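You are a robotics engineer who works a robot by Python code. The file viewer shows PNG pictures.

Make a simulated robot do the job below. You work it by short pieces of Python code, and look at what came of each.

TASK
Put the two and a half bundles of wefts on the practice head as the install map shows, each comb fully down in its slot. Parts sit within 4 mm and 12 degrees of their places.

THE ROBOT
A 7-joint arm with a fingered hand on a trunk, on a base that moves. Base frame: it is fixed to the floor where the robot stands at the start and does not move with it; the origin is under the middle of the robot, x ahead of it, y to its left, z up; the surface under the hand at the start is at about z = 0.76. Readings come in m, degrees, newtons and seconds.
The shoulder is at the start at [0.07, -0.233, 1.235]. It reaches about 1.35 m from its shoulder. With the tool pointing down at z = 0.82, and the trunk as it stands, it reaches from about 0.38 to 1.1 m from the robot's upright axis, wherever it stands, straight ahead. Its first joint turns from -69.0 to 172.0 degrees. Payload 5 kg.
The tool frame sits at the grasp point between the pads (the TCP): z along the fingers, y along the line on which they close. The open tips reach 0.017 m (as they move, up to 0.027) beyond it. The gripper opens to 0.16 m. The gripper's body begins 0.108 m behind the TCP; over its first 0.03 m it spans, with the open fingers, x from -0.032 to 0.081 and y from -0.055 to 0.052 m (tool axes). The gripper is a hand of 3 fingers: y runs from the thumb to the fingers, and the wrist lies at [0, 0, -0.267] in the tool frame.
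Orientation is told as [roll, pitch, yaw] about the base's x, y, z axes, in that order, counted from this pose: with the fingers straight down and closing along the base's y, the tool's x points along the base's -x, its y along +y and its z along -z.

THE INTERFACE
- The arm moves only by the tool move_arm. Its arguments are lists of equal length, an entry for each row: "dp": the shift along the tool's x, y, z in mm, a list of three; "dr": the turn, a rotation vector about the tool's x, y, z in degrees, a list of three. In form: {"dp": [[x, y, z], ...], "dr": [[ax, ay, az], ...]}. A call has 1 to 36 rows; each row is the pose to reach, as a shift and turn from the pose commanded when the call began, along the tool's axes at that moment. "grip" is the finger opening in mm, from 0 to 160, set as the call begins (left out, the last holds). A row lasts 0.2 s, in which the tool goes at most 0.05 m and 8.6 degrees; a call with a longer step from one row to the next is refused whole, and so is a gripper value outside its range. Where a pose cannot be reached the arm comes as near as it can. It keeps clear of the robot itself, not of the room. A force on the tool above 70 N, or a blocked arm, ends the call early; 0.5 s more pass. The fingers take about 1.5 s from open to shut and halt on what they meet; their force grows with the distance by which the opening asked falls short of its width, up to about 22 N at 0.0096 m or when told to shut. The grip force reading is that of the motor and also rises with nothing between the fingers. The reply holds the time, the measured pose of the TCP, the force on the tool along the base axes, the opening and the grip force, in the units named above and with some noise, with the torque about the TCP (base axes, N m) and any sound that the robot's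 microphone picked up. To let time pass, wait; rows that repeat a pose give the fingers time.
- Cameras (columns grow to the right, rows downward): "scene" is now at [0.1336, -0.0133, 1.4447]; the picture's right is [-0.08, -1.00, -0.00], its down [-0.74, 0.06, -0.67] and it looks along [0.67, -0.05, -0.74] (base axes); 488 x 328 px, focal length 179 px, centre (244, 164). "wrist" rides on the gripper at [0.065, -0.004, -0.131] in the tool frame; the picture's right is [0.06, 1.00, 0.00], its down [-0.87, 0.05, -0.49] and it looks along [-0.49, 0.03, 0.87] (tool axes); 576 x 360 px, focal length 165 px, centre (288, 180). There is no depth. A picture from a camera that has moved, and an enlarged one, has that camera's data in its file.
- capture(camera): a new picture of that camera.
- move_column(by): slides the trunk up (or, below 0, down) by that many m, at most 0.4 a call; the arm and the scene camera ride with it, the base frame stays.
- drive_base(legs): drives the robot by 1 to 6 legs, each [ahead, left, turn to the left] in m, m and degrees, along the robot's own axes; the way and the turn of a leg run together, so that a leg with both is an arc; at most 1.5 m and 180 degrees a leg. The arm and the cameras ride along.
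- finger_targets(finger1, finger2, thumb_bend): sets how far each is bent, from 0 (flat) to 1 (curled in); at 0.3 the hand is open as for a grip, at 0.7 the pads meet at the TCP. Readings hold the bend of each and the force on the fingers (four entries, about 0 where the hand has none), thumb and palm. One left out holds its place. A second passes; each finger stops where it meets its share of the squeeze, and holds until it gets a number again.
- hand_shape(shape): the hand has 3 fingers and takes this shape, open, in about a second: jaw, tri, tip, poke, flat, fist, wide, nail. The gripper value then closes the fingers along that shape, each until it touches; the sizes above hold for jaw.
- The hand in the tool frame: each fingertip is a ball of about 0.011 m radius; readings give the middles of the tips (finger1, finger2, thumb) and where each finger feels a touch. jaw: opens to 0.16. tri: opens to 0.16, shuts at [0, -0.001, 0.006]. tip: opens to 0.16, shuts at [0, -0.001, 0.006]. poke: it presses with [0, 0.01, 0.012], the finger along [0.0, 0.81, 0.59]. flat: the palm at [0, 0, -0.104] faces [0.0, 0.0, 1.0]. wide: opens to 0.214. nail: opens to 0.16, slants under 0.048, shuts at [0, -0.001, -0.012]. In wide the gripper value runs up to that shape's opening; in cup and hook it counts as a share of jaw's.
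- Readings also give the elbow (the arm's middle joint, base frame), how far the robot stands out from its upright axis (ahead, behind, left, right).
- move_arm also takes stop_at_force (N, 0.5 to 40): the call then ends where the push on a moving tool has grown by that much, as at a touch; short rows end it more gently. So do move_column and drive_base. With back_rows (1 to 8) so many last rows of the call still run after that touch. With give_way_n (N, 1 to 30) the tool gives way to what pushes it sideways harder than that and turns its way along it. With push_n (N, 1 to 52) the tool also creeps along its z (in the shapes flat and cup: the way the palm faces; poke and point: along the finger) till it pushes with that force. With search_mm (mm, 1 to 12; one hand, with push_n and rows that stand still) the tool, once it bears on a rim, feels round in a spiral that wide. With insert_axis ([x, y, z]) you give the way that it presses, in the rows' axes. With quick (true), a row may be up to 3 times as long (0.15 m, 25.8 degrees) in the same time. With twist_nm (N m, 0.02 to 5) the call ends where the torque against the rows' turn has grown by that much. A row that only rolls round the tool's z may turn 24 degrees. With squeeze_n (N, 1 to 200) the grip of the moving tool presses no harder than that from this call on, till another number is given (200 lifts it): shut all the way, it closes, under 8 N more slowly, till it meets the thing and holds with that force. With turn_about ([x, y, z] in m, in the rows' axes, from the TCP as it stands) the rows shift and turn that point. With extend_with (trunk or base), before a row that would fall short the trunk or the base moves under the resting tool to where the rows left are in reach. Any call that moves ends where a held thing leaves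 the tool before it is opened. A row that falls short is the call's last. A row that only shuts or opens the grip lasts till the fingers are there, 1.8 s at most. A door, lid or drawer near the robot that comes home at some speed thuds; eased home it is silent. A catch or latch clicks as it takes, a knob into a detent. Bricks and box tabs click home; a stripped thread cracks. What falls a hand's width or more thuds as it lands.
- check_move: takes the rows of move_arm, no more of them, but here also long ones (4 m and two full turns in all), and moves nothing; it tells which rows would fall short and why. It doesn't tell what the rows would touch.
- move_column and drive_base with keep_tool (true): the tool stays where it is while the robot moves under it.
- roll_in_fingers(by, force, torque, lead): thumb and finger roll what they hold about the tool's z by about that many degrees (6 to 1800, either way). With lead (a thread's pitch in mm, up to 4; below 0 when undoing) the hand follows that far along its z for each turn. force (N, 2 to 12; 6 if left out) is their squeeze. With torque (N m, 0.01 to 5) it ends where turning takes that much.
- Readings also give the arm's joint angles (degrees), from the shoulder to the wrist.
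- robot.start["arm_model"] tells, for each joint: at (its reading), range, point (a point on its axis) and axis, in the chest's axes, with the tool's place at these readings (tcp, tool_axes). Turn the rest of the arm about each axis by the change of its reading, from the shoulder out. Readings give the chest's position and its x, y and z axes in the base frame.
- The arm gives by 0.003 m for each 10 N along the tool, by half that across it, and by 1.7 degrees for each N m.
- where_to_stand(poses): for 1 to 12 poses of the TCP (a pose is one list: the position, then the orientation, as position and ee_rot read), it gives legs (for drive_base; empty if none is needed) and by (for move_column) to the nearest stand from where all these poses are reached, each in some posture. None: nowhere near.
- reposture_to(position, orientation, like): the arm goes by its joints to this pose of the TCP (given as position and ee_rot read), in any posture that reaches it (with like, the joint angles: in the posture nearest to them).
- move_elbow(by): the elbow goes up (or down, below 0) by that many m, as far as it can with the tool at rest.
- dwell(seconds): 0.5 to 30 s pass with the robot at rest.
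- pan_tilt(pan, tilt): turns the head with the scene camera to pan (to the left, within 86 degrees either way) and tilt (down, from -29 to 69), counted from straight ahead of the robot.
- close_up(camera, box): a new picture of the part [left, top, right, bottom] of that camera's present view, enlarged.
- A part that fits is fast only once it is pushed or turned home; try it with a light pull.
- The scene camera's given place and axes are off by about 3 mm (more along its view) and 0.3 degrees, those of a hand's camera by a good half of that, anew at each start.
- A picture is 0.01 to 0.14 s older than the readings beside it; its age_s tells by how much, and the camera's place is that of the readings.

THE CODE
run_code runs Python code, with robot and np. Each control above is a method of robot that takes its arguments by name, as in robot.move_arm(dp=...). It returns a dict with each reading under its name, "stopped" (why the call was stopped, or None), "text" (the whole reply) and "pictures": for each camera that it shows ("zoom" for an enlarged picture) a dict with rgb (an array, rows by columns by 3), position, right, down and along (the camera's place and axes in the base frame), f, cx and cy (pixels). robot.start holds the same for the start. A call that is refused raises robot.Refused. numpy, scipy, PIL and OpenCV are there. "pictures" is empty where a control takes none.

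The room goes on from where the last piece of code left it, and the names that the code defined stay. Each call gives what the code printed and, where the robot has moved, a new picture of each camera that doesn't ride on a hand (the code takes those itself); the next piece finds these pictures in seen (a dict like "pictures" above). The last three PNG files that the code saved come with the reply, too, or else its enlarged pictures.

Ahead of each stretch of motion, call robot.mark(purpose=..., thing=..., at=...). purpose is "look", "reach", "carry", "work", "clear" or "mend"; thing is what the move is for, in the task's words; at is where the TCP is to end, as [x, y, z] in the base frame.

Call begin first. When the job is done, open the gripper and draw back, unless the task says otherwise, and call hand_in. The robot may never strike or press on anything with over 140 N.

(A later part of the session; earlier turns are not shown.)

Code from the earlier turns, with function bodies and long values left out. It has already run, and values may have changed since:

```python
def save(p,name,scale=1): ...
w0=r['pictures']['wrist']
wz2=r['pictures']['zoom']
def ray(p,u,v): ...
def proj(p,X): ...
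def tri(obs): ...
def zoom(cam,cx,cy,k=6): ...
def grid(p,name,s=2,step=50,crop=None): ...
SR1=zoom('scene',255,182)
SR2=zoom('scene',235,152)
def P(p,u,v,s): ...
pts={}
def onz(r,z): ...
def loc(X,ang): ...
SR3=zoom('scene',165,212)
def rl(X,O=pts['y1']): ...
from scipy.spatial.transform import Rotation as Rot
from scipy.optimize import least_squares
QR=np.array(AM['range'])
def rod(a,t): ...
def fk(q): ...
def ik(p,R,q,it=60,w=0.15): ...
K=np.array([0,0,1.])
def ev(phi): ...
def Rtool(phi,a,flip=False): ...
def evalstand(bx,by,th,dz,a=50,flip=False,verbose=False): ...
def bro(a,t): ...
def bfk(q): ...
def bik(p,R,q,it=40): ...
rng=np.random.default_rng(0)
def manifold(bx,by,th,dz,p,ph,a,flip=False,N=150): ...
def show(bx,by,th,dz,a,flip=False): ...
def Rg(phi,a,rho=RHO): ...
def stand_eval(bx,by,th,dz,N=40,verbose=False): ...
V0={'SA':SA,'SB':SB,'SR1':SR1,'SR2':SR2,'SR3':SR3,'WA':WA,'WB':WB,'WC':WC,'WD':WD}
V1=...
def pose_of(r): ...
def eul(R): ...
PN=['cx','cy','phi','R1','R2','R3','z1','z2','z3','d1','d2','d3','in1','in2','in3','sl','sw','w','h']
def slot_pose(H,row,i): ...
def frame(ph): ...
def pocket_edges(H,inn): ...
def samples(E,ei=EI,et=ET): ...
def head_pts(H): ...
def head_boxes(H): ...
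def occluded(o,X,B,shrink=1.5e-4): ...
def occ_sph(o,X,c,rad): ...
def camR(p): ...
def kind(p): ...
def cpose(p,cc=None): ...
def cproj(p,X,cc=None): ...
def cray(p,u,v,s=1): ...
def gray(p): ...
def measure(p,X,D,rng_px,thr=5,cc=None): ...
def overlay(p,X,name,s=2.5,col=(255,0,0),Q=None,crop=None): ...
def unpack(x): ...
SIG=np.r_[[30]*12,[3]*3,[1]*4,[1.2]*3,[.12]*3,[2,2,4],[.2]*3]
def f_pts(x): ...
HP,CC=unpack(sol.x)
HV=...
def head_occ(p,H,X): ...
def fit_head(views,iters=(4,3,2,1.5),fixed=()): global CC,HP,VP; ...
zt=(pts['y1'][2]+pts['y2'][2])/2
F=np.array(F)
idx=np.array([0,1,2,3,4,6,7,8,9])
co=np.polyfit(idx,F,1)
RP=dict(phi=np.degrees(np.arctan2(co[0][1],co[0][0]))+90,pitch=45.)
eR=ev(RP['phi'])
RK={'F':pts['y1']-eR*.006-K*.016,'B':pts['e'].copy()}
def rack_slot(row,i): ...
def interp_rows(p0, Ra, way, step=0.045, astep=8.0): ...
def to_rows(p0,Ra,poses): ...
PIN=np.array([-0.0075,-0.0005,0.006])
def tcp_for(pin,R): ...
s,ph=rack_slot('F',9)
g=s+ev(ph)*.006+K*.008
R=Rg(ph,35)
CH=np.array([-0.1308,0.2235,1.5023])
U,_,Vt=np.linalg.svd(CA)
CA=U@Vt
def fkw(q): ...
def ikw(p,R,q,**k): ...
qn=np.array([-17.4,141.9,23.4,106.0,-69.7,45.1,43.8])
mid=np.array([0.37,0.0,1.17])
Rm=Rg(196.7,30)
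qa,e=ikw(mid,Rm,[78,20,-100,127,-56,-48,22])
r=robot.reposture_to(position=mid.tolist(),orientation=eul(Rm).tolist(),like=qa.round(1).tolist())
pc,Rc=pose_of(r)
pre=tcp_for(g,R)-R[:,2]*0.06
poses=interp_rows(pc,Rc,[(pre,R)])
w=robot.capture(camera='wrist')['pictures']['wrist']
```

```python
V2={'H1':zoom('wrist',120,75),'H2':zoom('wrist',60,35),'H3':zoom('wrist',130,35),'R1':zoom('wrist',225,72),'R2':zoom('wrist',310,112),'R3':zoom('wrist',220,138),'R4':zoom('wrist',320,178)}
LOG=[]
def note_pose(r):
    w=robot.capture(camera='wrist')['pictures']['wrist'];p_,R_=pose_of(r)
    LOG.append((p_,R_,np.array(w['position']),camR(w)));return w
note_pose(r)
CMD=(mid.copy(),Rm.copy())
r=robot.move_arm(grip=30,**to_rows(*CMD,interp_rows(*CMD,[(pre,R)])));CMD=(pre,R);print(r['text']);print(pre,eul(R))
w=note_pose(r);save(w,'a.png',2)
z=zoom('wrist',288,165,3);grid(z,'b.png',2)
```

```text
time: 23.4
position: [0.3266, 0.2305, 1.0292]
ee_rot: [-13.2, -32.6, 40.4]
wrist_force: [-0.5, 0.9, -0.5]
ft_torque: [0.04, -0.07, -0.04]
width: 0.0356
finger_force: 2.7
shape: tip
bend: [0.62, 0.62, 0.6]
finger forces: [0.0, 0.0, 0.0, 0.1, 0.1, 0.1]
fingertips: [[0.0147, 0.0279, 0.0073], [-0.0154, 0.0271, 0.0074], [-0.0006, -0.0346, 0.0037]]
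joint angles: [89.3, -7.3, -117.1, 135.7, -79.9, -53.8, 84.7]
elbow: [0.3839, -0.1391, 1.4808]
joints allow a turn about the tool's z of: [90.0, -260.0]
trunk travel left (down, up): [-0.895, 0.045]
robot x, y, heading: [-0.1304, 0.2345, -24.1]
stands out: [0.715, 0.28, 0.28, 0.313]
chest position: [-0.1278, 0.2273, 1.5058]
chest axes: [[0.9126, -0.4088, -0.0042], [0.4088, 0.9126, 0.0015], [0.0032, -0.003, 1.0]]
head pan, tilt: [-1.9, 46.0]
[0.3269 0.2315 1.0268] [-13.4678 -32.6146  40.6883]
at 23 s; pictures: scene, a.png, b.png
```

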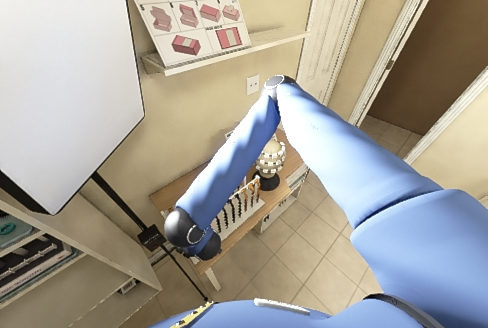

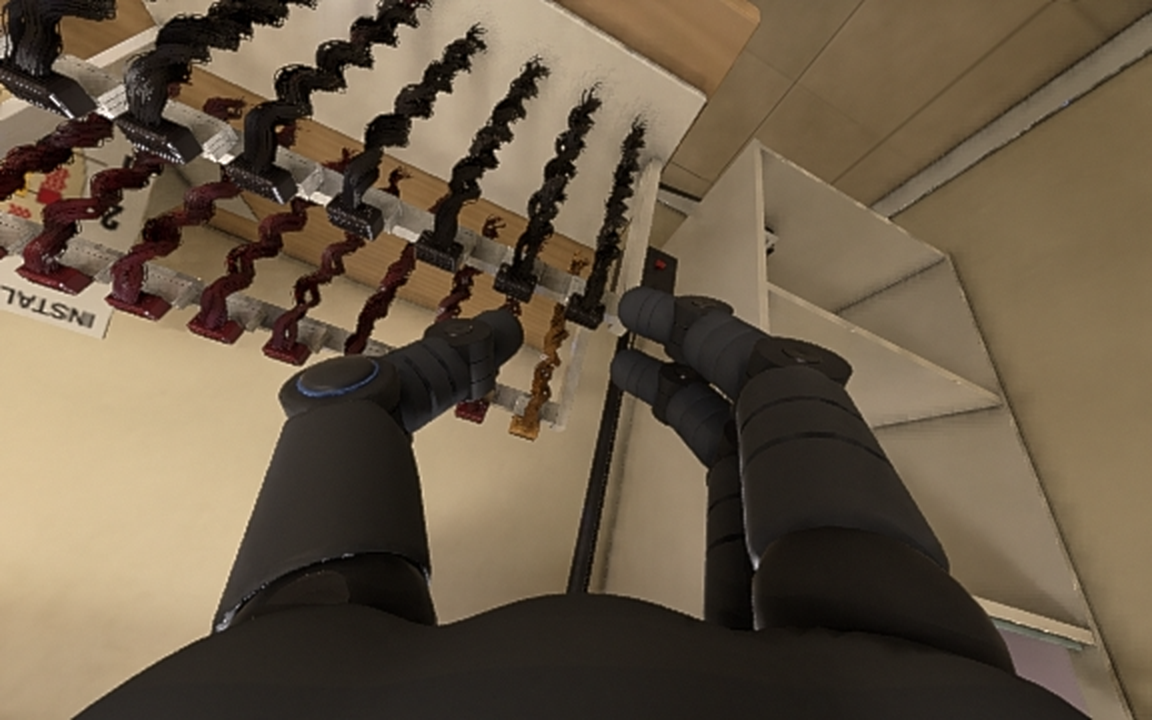

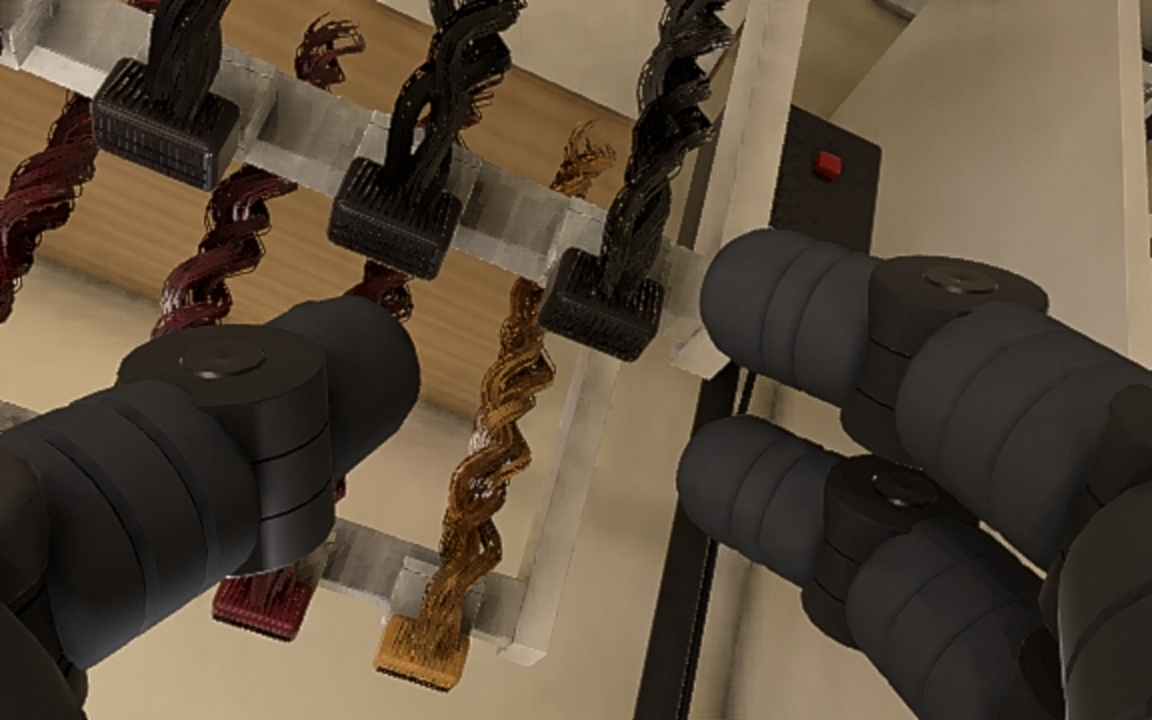

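```python
r=robot.dwell(seconds=0.5);print(r['text'][:420])
w=note_pose(r)
for p_,R_,cp,cR in LOG: print((R_.T@(cp-p_)*1000).round(2),Rot.from_matrix(R_.T@cR).as_rotvec(degrees=True).round(2))
Z3=zoom('wrist',288,170,2.5);grid(Z3,'a.png',2.5)
V3={'a':zoom('wrist',275,140),'b':zoom('wrist',200,110),'c':zoom('wrist',90,70),'d':zoom('wrist',240,200)}
grid(V3['a'],'b.png',2.5)
```

```text
time: 23.9
position: [0.3268, 0.2308, 1.0291]
ee_rot: [-13.2, -32.6, 40.4]
wrist_force: [0.5, 0.3, 0.4]
mean force: [0.08, 0.18, 0.23]
ft_torque: [0.03, -0.01, 0.0]
width: 0.0342
finger_force: 6.8
shape: tip
bend: [0.63, 0.63, 0.6]
finger forces: [0.0, 0.0, 0.0, 0.0, 0.1, 0.1]
fingertips: [[0.0154, 0.0243, 0.0062], [-0.0146, 0.0242, 0.0065], [-0.0001, -0.031, 0.0058]]
joint angles: [89.2, -7.3, -117.3, 135.6, -79.6, 
[  65.61   -3.5  -130.12] [-23.59 -22.14  84.34]
[  64.74   -2.87 -130.62] [-23.55 -22.17  84.23]
[  64.74   -2.87 -130.62] [-23.53 -22.16  84.18]
at 24 s; pictures: scene, a.png, b.png
```

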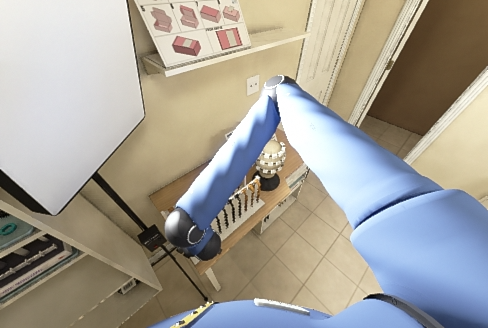

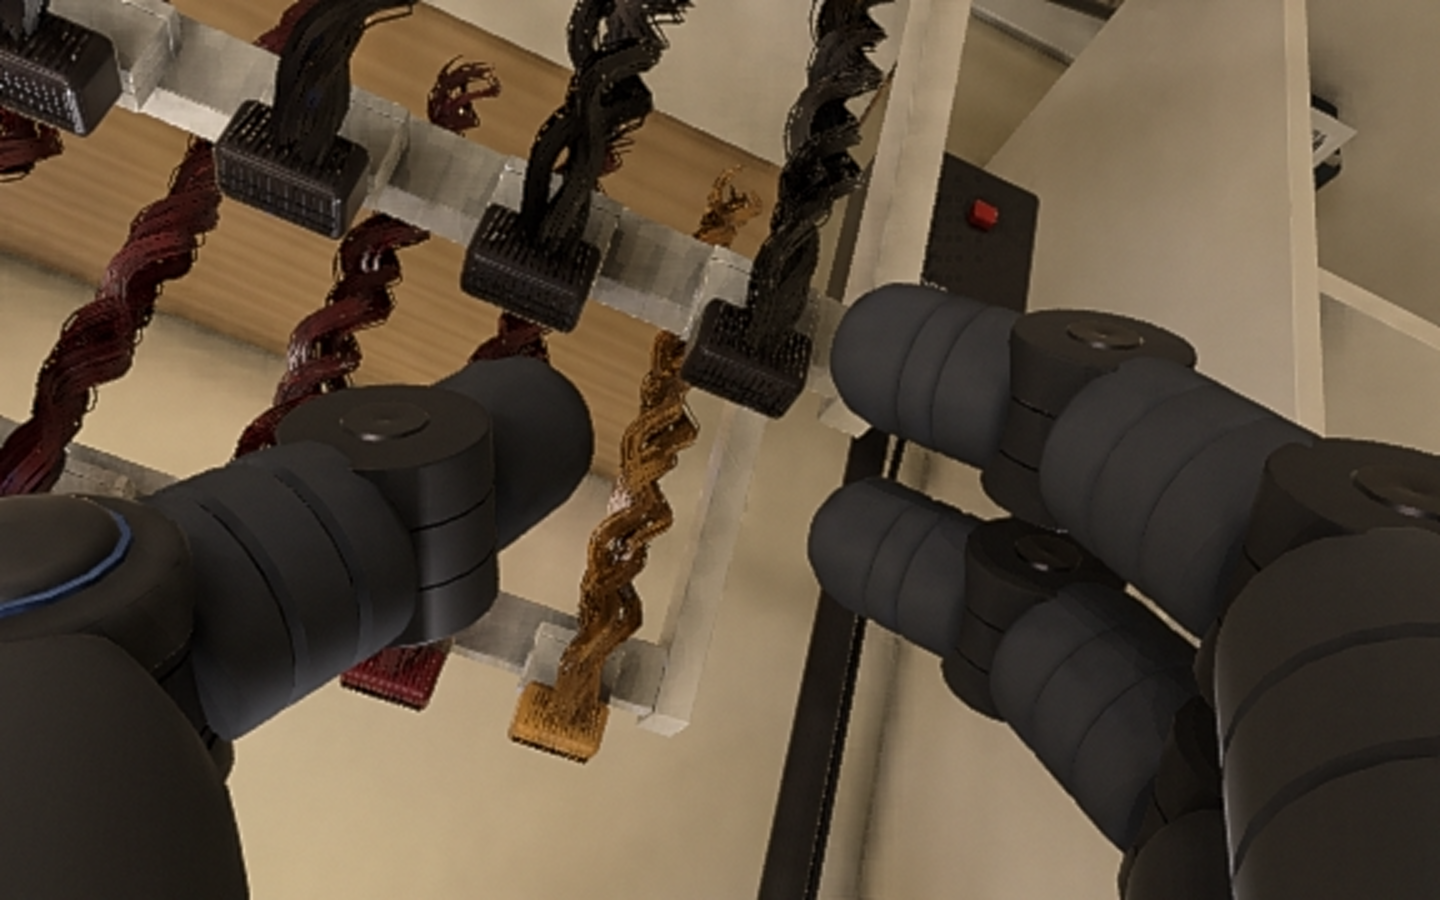

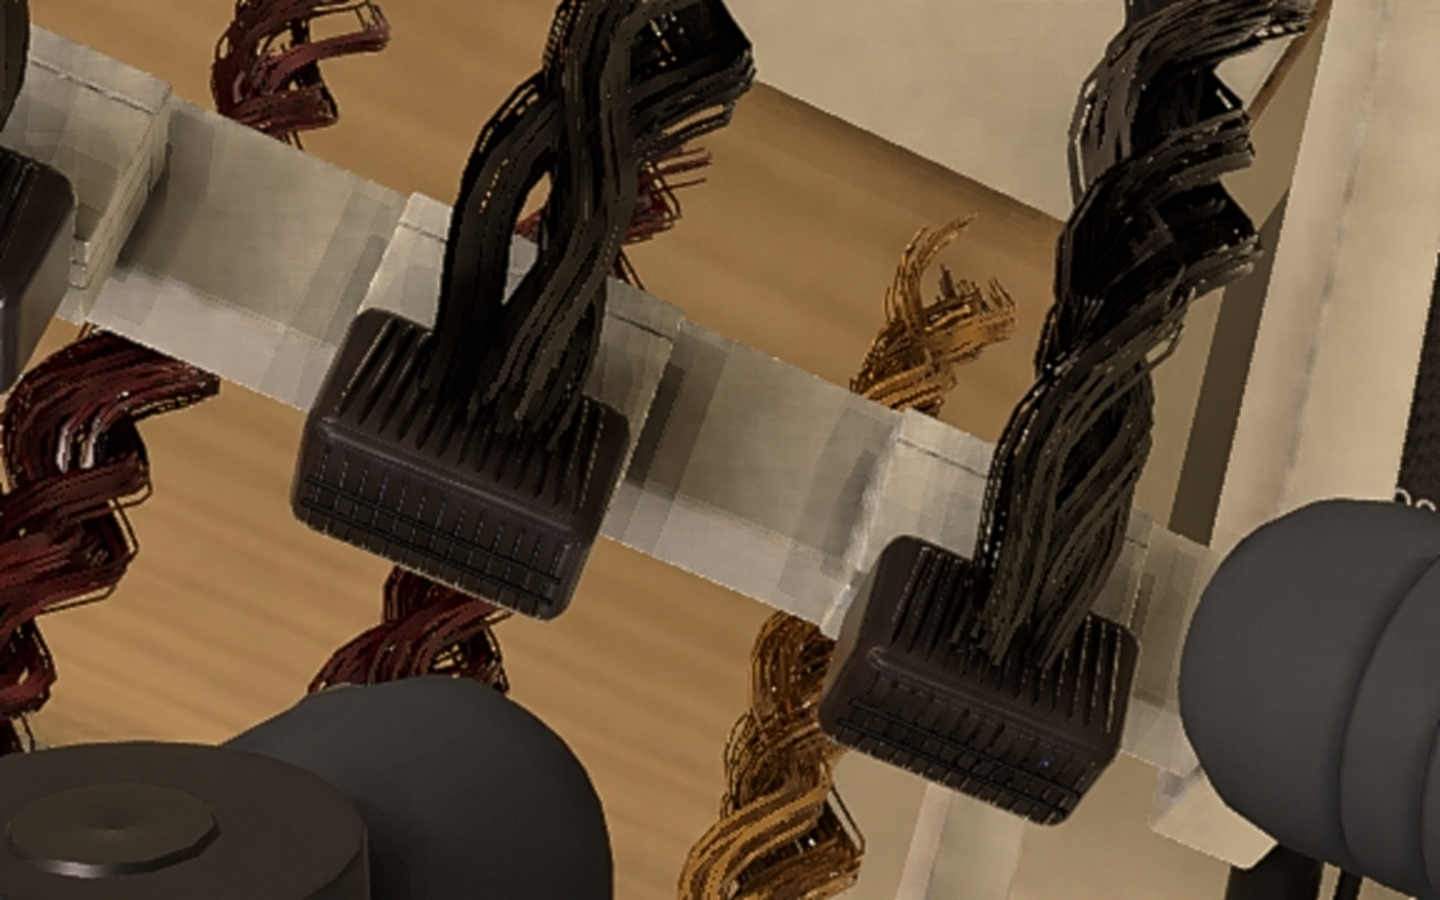

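```python
TC_p=np.array([65.0,-3.1,-130.5])/1000;TC_R=Rot.from_rotvec([-23.56,-22.16,84.25],degrees=True).as_matrix()
def tool_from_cam(p):
    Rt=camR(p)@TC_R.T;return np.array(p['position'])-Rt@TC_p,Rt
def tray(p,u,v,s):
    o,d=cray(p,u,v,s);pt,Rt=tool_from_cam(p);return Rt.T@(o-pt),Rt.T@d
def onx(r_,x): o,d=r_;return o+d*(x-o[0])/d[0]
for nm,u,v,x in [('thumb tip',508,438,0),('thumb DIP',383,422,.0135),('thumb PIP',20,555,.016),('f1 tip',907,355,.015),('f1 DIP',1105,334,.0275),('f1 PIP',1420,490,.029),('f2 tip',876,545,-.015),('f2 DIP',1046,550,-.0025),
   ('thumb DIP rim',490,425,.0125),('thumb DIP rim',277,432,.0125),('f1 rim',1013,330,.0265),('f1 rim',1196,358,.0265)]:
    print(nm,(onx(tray(Z3,u,v,2.5),x)*1000).round(1))
pt,Rt=tool_from_cam(Z3);print(pt,eul(Rt))
def ball_outline(p,c,rad,n=60):
    o,_=cpose(p);d=c-o;L=np.linalg.norm(d);d/=L;a=np.cross(d,K);a/=np.linalg.norm(a);b=np.cross(d,a);t=np.linspace(0,2*np.pi,n,endpoint=False)
    rr=rad*np.sqrt(1-(rad/L)**2);return c-d*rad*rad/L+rr*(np.cos(t)[:,None]*a+np.sin(t)[:,None]*b),-np.sin(t)[:,None]*a+np.cos(t)[:,None]*b
X=np.vstack([ball_outline(Z3,pt+Rt@np.array(c),0.011)[0] for c in ([0.015,0.0243,0.0062],[-0.015,0.0242,0.0065],[0,-0.031,0.0058])])
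def box_edges(lo,hi):
    E=[]
    for ax in range(3):
        o=[i for i in range(3) if i!=ax]
        for a in (lo,hi):
            for b in (lo,hi):
                p0=np.zeros(3);p0[o[0]]=a[o[0]];p0[o[1]]=b[o[1]];p1=p0.copy();p0[ax]=lo[ax];p1[ax]=hi[ax];E.append([p0,p1])
    return np.array(E)
def dense(E,n=10): t=np.linspace(0,1,n)[None,:,None];return (E[:,:1]+(E[:,1:]-E[:,:1])*t).reshape(-1,3)
Y=np.vstack([dense(box_edges(np.array([-1,-11,0])/1000,np.array([13,11,16])/1000))@frame(RP['phi']).T+rack_slot('F',i)[0] for i in (7,8,9)])
_=overlay(Z3,np.vstack([X,Y]),'a.png')
```

```text
thumb tip [  0.  -28.6   2.2]
thumb DIP [ 13.5 -37.7 -23.1]
thumb PIP [ 16.  -57.4 -57.7]
f1 tip [15.  26.3  5.2]
f1 DIP [ 27.5  43.4 -17.8]
f1 PIP [ 29.   56.3 -56.3]
f2 tip [-15.   26.1   3.8]
f2 DIP [ -2.5  43.9 -15.9]
thumb DIP rim [ 12.5 -26.3 -20.1]
thumb DIP rim [ 12.5 -48.9 -25.3]
f1 rim [ 26.5  33.6 -15.5]
f1 rim [ 26.5  52.9 -21.1]
[0.3268 0.2311 1.0293] [-13.2754 -32.5725  40.4691]
at 24 s; pictures: a.png
```

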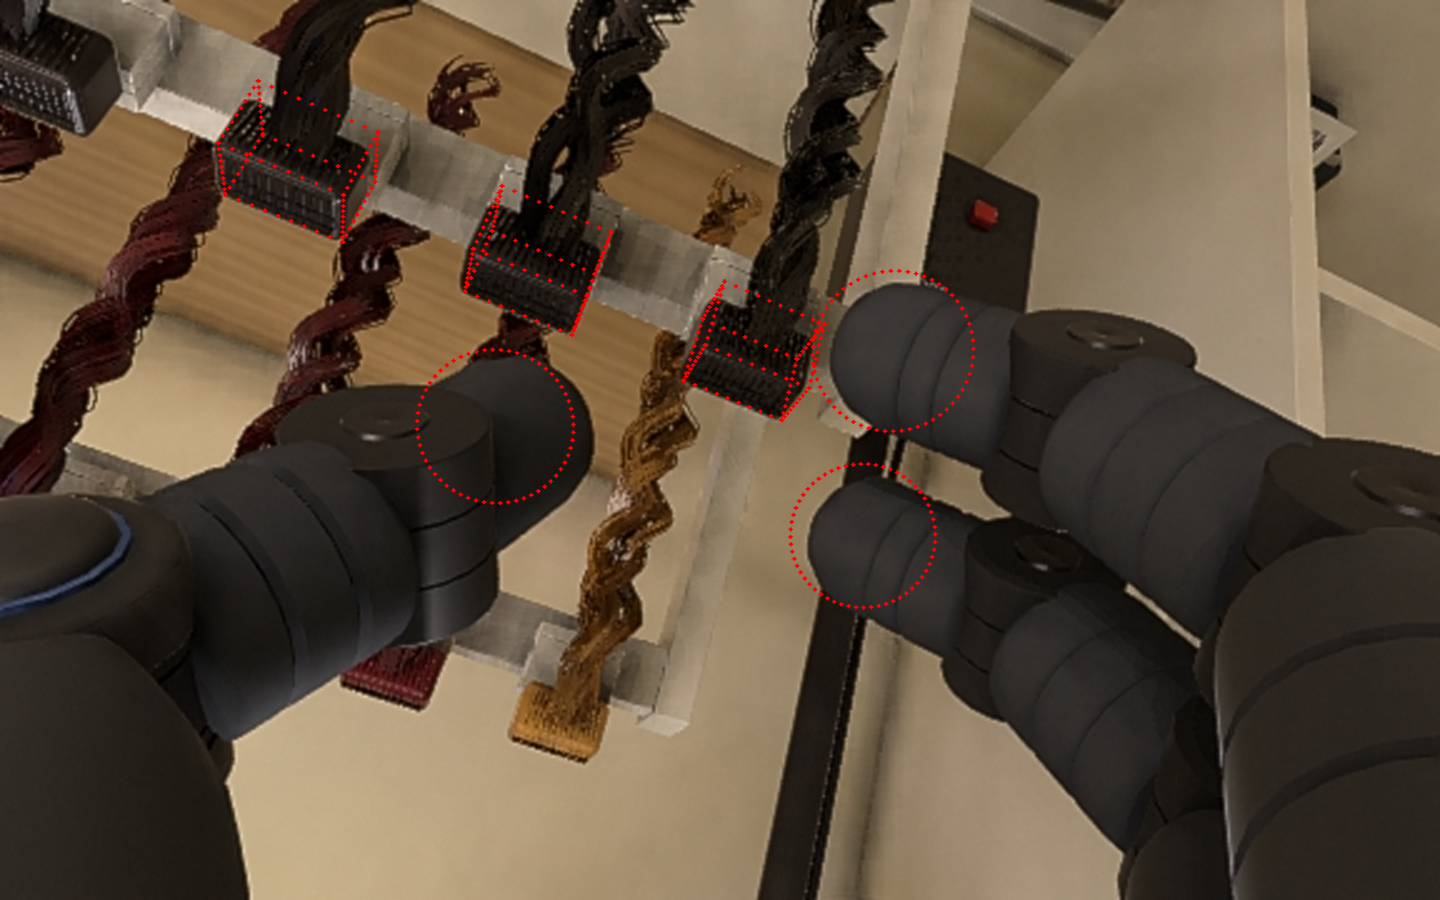

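```python
HV2=HV+[(V2['H1'],4),(V2['H2'],4),(V2['H3'],4)]
X,D=head_pts(HP);_=overlay(V2['H1'],X[~head_occ(V2['H1'],HP,X)],'a.png',2)
SIG[len(PN):len(PN)+3]=2.0
fit_head(HV2,iters=(7,5,3,2,1.5))
X,D=head_pts(HP);_=overlay(V2['H1'],X[~head_occ(V2['H1'],HP,X)],'b.png',2)
```

```text
scene 0 867 0.17
scene 0 804 0.18
wrist 1 351 0.21
wrist 1 182 0.21
wrist 1 182 0.23
wrist 1 79 0.26
wrist 1 285 0.25
wrist 2 938 0.15
scene 3 858 0.15
wrist 4 276 0.23
wrist 4 112 0.41
wrist 4 155 0.21
{'cx': 607.71, 'cy': -297.17, 'phi': 181.23, 'R1': 89.02, 'R2': 89.09, 'R3': 76.56, 'z1': 956.2, 'z2': 1018.33, 'z3': 1063.34, 'd1': 30.0, 'd2': 29.99, 'd3': 31.99, 'in1': 5.55, 'in2': 8.28, 'in3': 12.48, 'sl': 9.56, 'sw': 1.53, 'w': 2.91, 'h': 18.49}
{'wrist': array([ 1.0889, -0.5355,  2.6376, -0.1579, -0.0022, -0.1543]), 'scene': array([-1.7213, -0.3309, -6.1914, -0.1584,  0.0868,  0.3029])}
[[-0.07 -0.1   0.04  0.03 -0.02 -0.01]
 [-0.14 -0.15 -0.21  0.05 -0.02 -0.03]
 [ 0.06  0.17  0.13 -0.04 -0.    0.01]
 [ 0.05  0.1  -0.05 -0.03  0.02  0.01]
 [ 0.09 -0.02  0.11 -0.02  0.03  0.01]]
at 24 s; pictures: a.png, b.png
```

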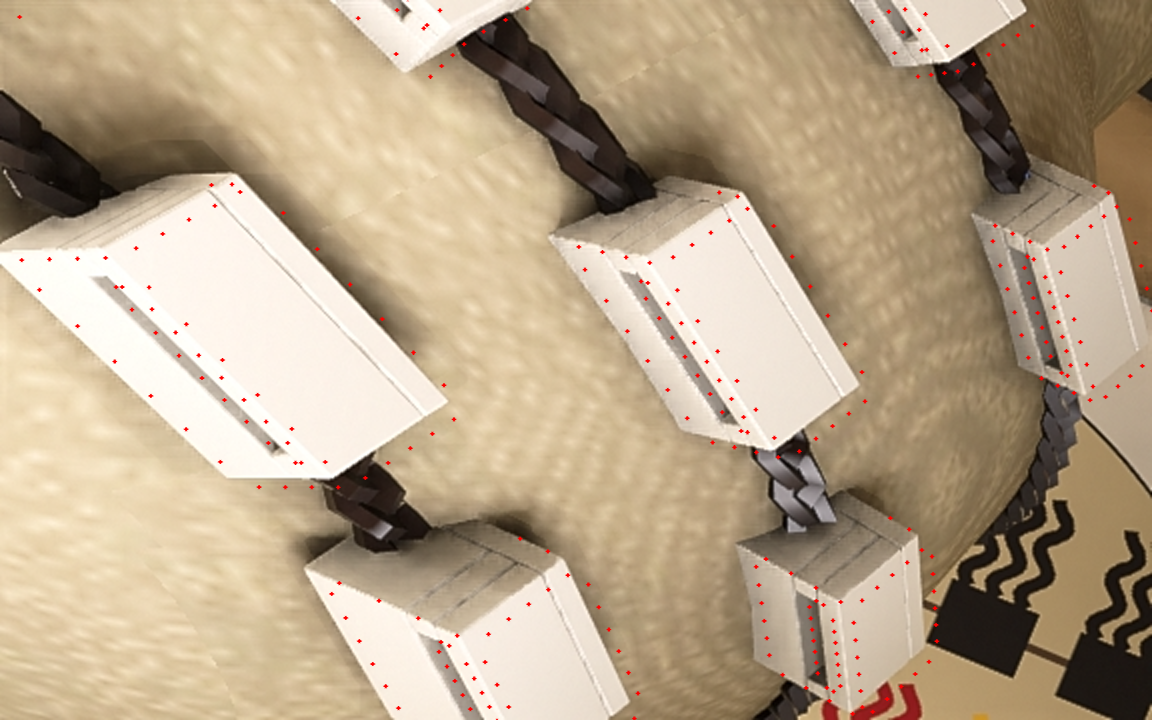

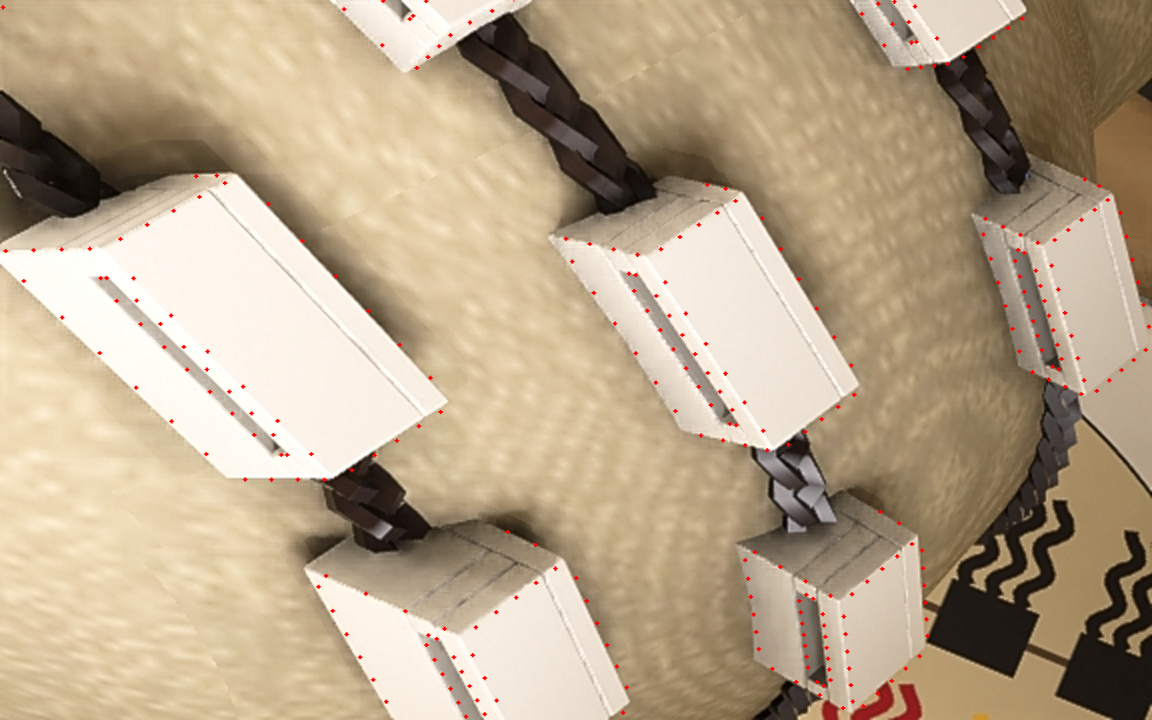

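```python
def fit_ball(p,c0,ang,rad=0.0105,fixx=True,iters=(14,8,4,2),freer=True):
    # c0 in tool frame; ang: range (deg) of outline directions in the picture (0 = right, 90 = down)
    pt,Rt=tool_from_cam(p);x=np.r_[c0[1:],rad]*1000
    def outl(x):
        c=pt+Rt@np.r_[c0[0],x[:2]/1000];o,Rc=cpose(p);d=c-o;L=np.linalg.norm(d);d/=L;rd=x[2]/1000
        a=Rc[:,0]-d*(d@Rc[:,0]);a/=np.linalg.norm(a);b=np.cross(d,a);t=np.radians(np.linspace(*ang,30))
        rr=rd*np.sqrt(1-(rd/L)**2);return c-d*rd*rd/L+rr*(np.cos(t)[:,None]*a+np.sin(t)[:,None]*b),-np.sin(t)[:,None]*a+np.cos(t)[:,None]*b
    for rg in iters:
        X,D=outl(x);ok,Q,n=measure(p,X,D,rg,thr=4)
        x=least_squares(lambda y:np.r_[((cproj(p,outl(y)[0][ok])-Q[ok])*n[ok]).sum(1),(y[2]-rad*1000)*(0.1 if freer else 100)],x,loss='cauchy',f_scale=.7).x
    return x,outl(x)[0]
Xs=[]
for c,ang in [([0,-.029,.003],(-110,30)),([.015,.026,.005],(110,260)),([-.015,.026,.005],(120,270))]:
    x,X=fit_ball(Z3,np.array(c),ang);print(x.round(2));Xs.append(X)
_=overlay(Z3,np.vstack(Xs),'a.png');Xs=[]
for c,ang in [([.015,.0895,.006],(140,270)),([-.015,.0902,.006],(150,280))]:
    x,X=fit_ball(V1['WA'],np.array(c),ang,iters=(30,14,8,4,2));print(x.round(2));Xs.append(X)
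_=overlay(V1['WA'],np.vstack(Xs),'b.png')
x,X=fit_ball(w0,np.array([0,-.092,.005]),(-120,20),iters=(5,3,2));print(x.round(2))
for nm,u,v,x in [('thumb DIP',342,324,.0135),('thumb PIP',313,378,.016),('f1 DIP',820,316,.0275),('f1 PIP',870,368,.029)]:
    print(nm,(onx(tray(w0,u,v,2),x)*1000).round(1))
for nm,u,v,x in [('thumb DIP',383,422,.0135),('thumb PIP',20,555,.016),('f1 DIP',1105,334,.0275),('f1 PIP',1420,490,.029),('f2 DIP',1046,550,-.0025)]:
    print(nm,(onx(tray(Z3,u,v,2.5),x)*1000).round(1))
```

```text
[-27.05   3.11  11.33]
[26.25  4.55 10.13]
[26.57  4.67 10.25]
[91.85  6.14 10.34]
[91.84  5.74 10.36]
[-87.1    4.68  10.75]
thumb DIP [ 13.5 -79.2 -23.3]
thumb PIP [ 16.  -63.5 -59.7]
f1 DIP [ 27.5  82.9 -23.5]
f1 PIP [ 29.   69.3 -61.5]
thumb DIP [ 13.5 -36.6 -22.5]
thumb PIP [ 16.  -55.9 -56.7]
f1 DIP [ 27.5  43.4 -17.7]
f1 PIP [ 29.   56.  -55.5]
f2 DIP [ -2.5  44.2 -15. ]
at 24 s; pictures: a.png, b.png
```

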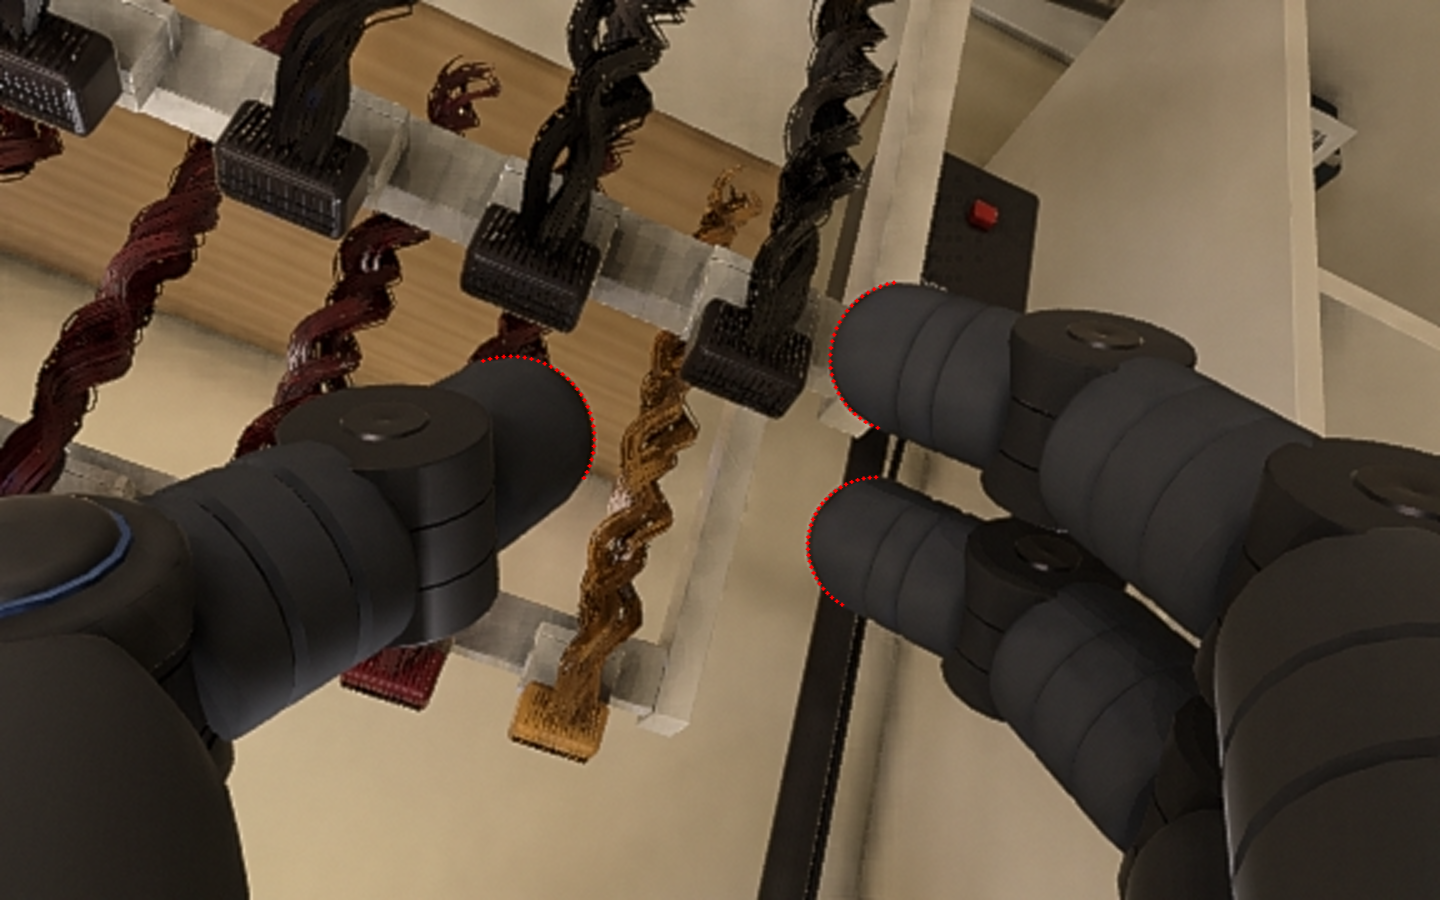

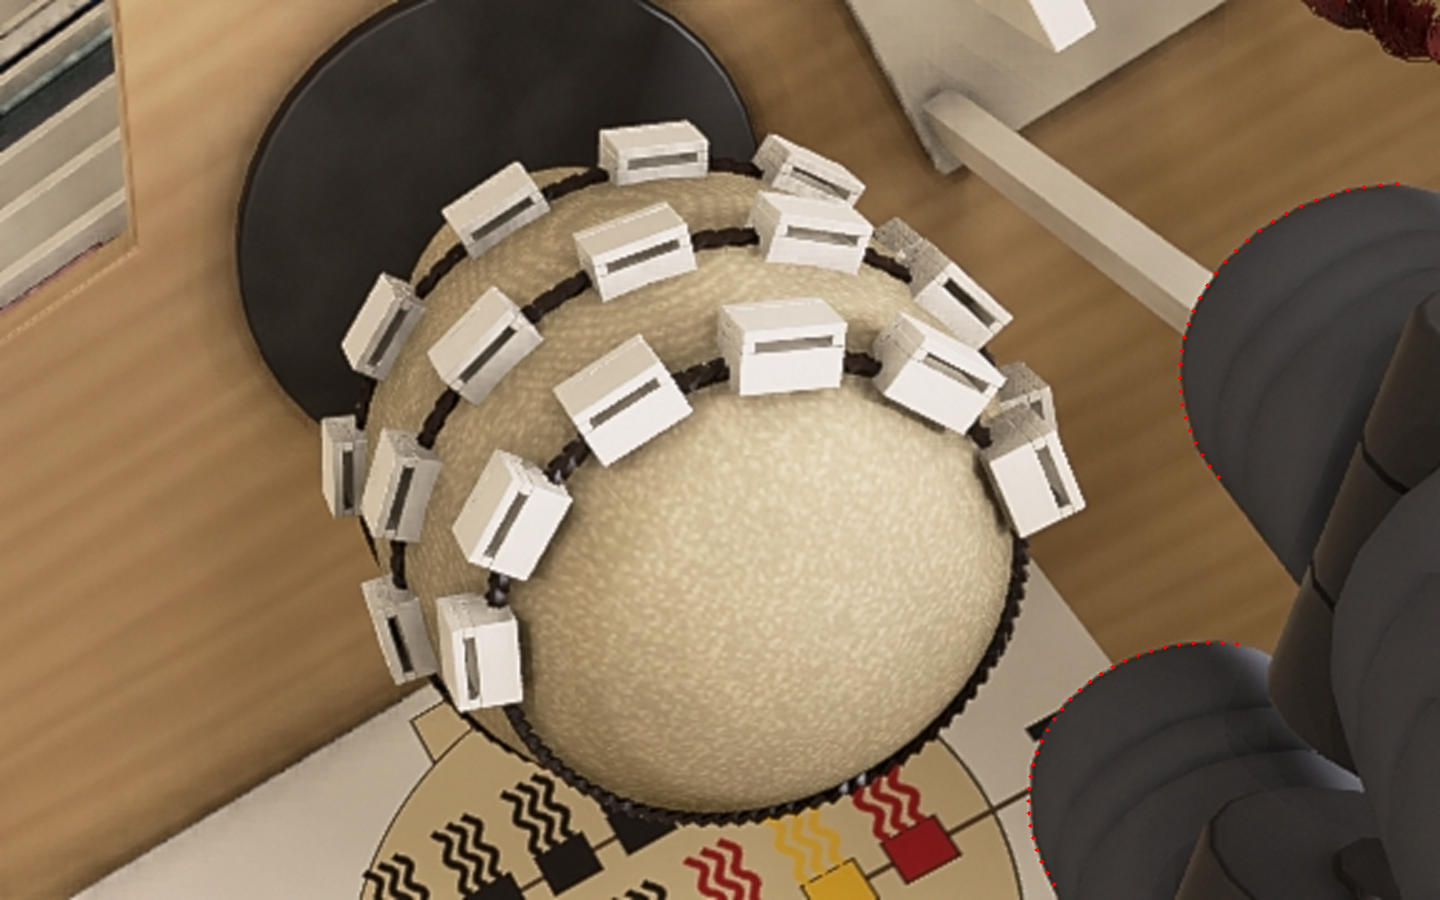

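```python
TC_p=np.array([65.0,-3.8,-130.6])/1000
SP=dict(t=14.,w=22.,h=14.,rr=2.,e=6.,z=9.)   # spine size, corner radius, centre offset from slot mouth
def spine_sil(o,c,F,S,n=7):
    hs=np.array([S['t'],S['w'],S['h']])/2000-S['rr']/1000;a=(o-c)@F;Xs=[];Ds=[];V=[];ID=[]
    k=0
    for ax in range(3):
        i,j=[m for m in range(3) if m!=ax]
        for si in (-1,1):
            for sj in (-1,1):
                P_=np.zeros((n,3));P_[:,ax]=np.linspace(-.9,.9,n)*hs[ax];P_[:,i]=si*hs[i];P_[:,j]=sj*hs[j]
                d=np.eye(3)[ax];nn=np.cross(d,a-P_[0]);nn/=np.linalg.norm(nn)
                if nn[i]*si+nn[j]*sj<0: nn=-nn
                vis=(nn[i]*si>=-0.02) and (nn[j]*sj>=-0.02)
                Xs.append((P_+nn*S['rr']/1000)@F.T+c);Ds.append(np.tile(F@d,(n,1)));V+= [vis]*n
                v=np.ones(n,bool)
                ID+=[(ax,si,sj,m) for m in range(n)]
    return np.vstack(Xs),np.vstack(Ds),np.array(V),ID
RV=[(V0['WC'],[('F',0),('F',1)]),(V0['WD'],[('B',1),('B',2)]),(V0['SR1'],[('F',i) for i in range(5)]),(V0['SR2'],[('B',i) for i in range(1,5)]),(V0['SR3'],[('F',i) for i in range(6,10)]),(V0['SR4'],[('B',i) for i in range(6,10)]),
    (V2['R1'],[('F',0),('F',1),('F',2)]),(V2['R2'],[('F',3),('F',4),('F',5),('F',6)]),(V2['R3'],[('B',1),('B',2),('B',3)]),(V2['R4'],[('B',5),('B',6),('B',7)]),(V3['a'],[('F',8),('F',9)]),(V3['b'],[('F',6),('F',7)]),(V3['d'],[('B',9)])]
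RK['F']=RK['F']+np.array([.0005,.0004,-.0012]);RK['B']=RK['B']+np.array([.0005,.0004,-.0012])
def unp(x):
    return dict(zip(['t','w','h','rr'],x[:4]),e=SP['e'],z=SP['z']),{'F':x[4:7]/1000,'B':x[7:10]/1000},x[10],x[11],x[12]
def spine_pose(S,rk,phi,pitch,tilt,row,i):
    F=frame(phi)@rod(np.array([0,1.,0]),np.radians(tilt));return rk[row]-frame(phi)[:,1]*pitch*i/1000+frame(phi)@np.array([S['e'],0,S['z']])/1000,F
x=np.r_[14,22,14,2,RK['F']*1000,RK['B']*1000,RP['phi'],46,0]
for rg in (10,7,5,3,2):
    M=[]
    for p,l in RV:
        o,_=cpose(p)
        for row,i in l:
            X,D,vis,_=spine_sil(o,*spine_pose(*unp(x),row,i),unp(x)[0]);ok,Q,n=measure(p,X,D,rg if kind(p)=='wrist' else max(2,rg/2),thr=10);ok&=vis;M.append((p,o,row,i,ok,Q[ok],n[ok]))
    def f(x):
        u=unp(x);return np.r_[np.concatenate([((cproj(p,spine_sil(o,*spine_pose(*u,row,i),u[0])[0][ok])-Q)*n).sum(1) for p,o,row,i,ok,Q,n in M]),(x[3]-2)*3]
    sol=least_squares(f,x,loss='cauchy',f_scale=.7,max_nfev=10);x=sol.x
print(x.round(2),np.median(np.abs(sol.fun)));xr=x.copy()
for (p,l),nm in zip([RV[0],RV[6],RV[10]],'abc'):
    o,_=cpose(p);Xs=[]
    for row,i in l: X,D,vis,_=spine_sil(o,*spine_pose(*unp(x),row,i),unp(x)[0]);Xs.append(X[vis])
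    overlay(p,np.vstack(Xs),nm+'.png',2)
```

```text
[  13.42   23.49   14.68    1.79  491.42 -140.7   967.09  597.04 -109.75 1021.78  196.31   46.11    2.36] 0.42870652704107065
at 24 s; pictures: a.png, b.png, c.png
```

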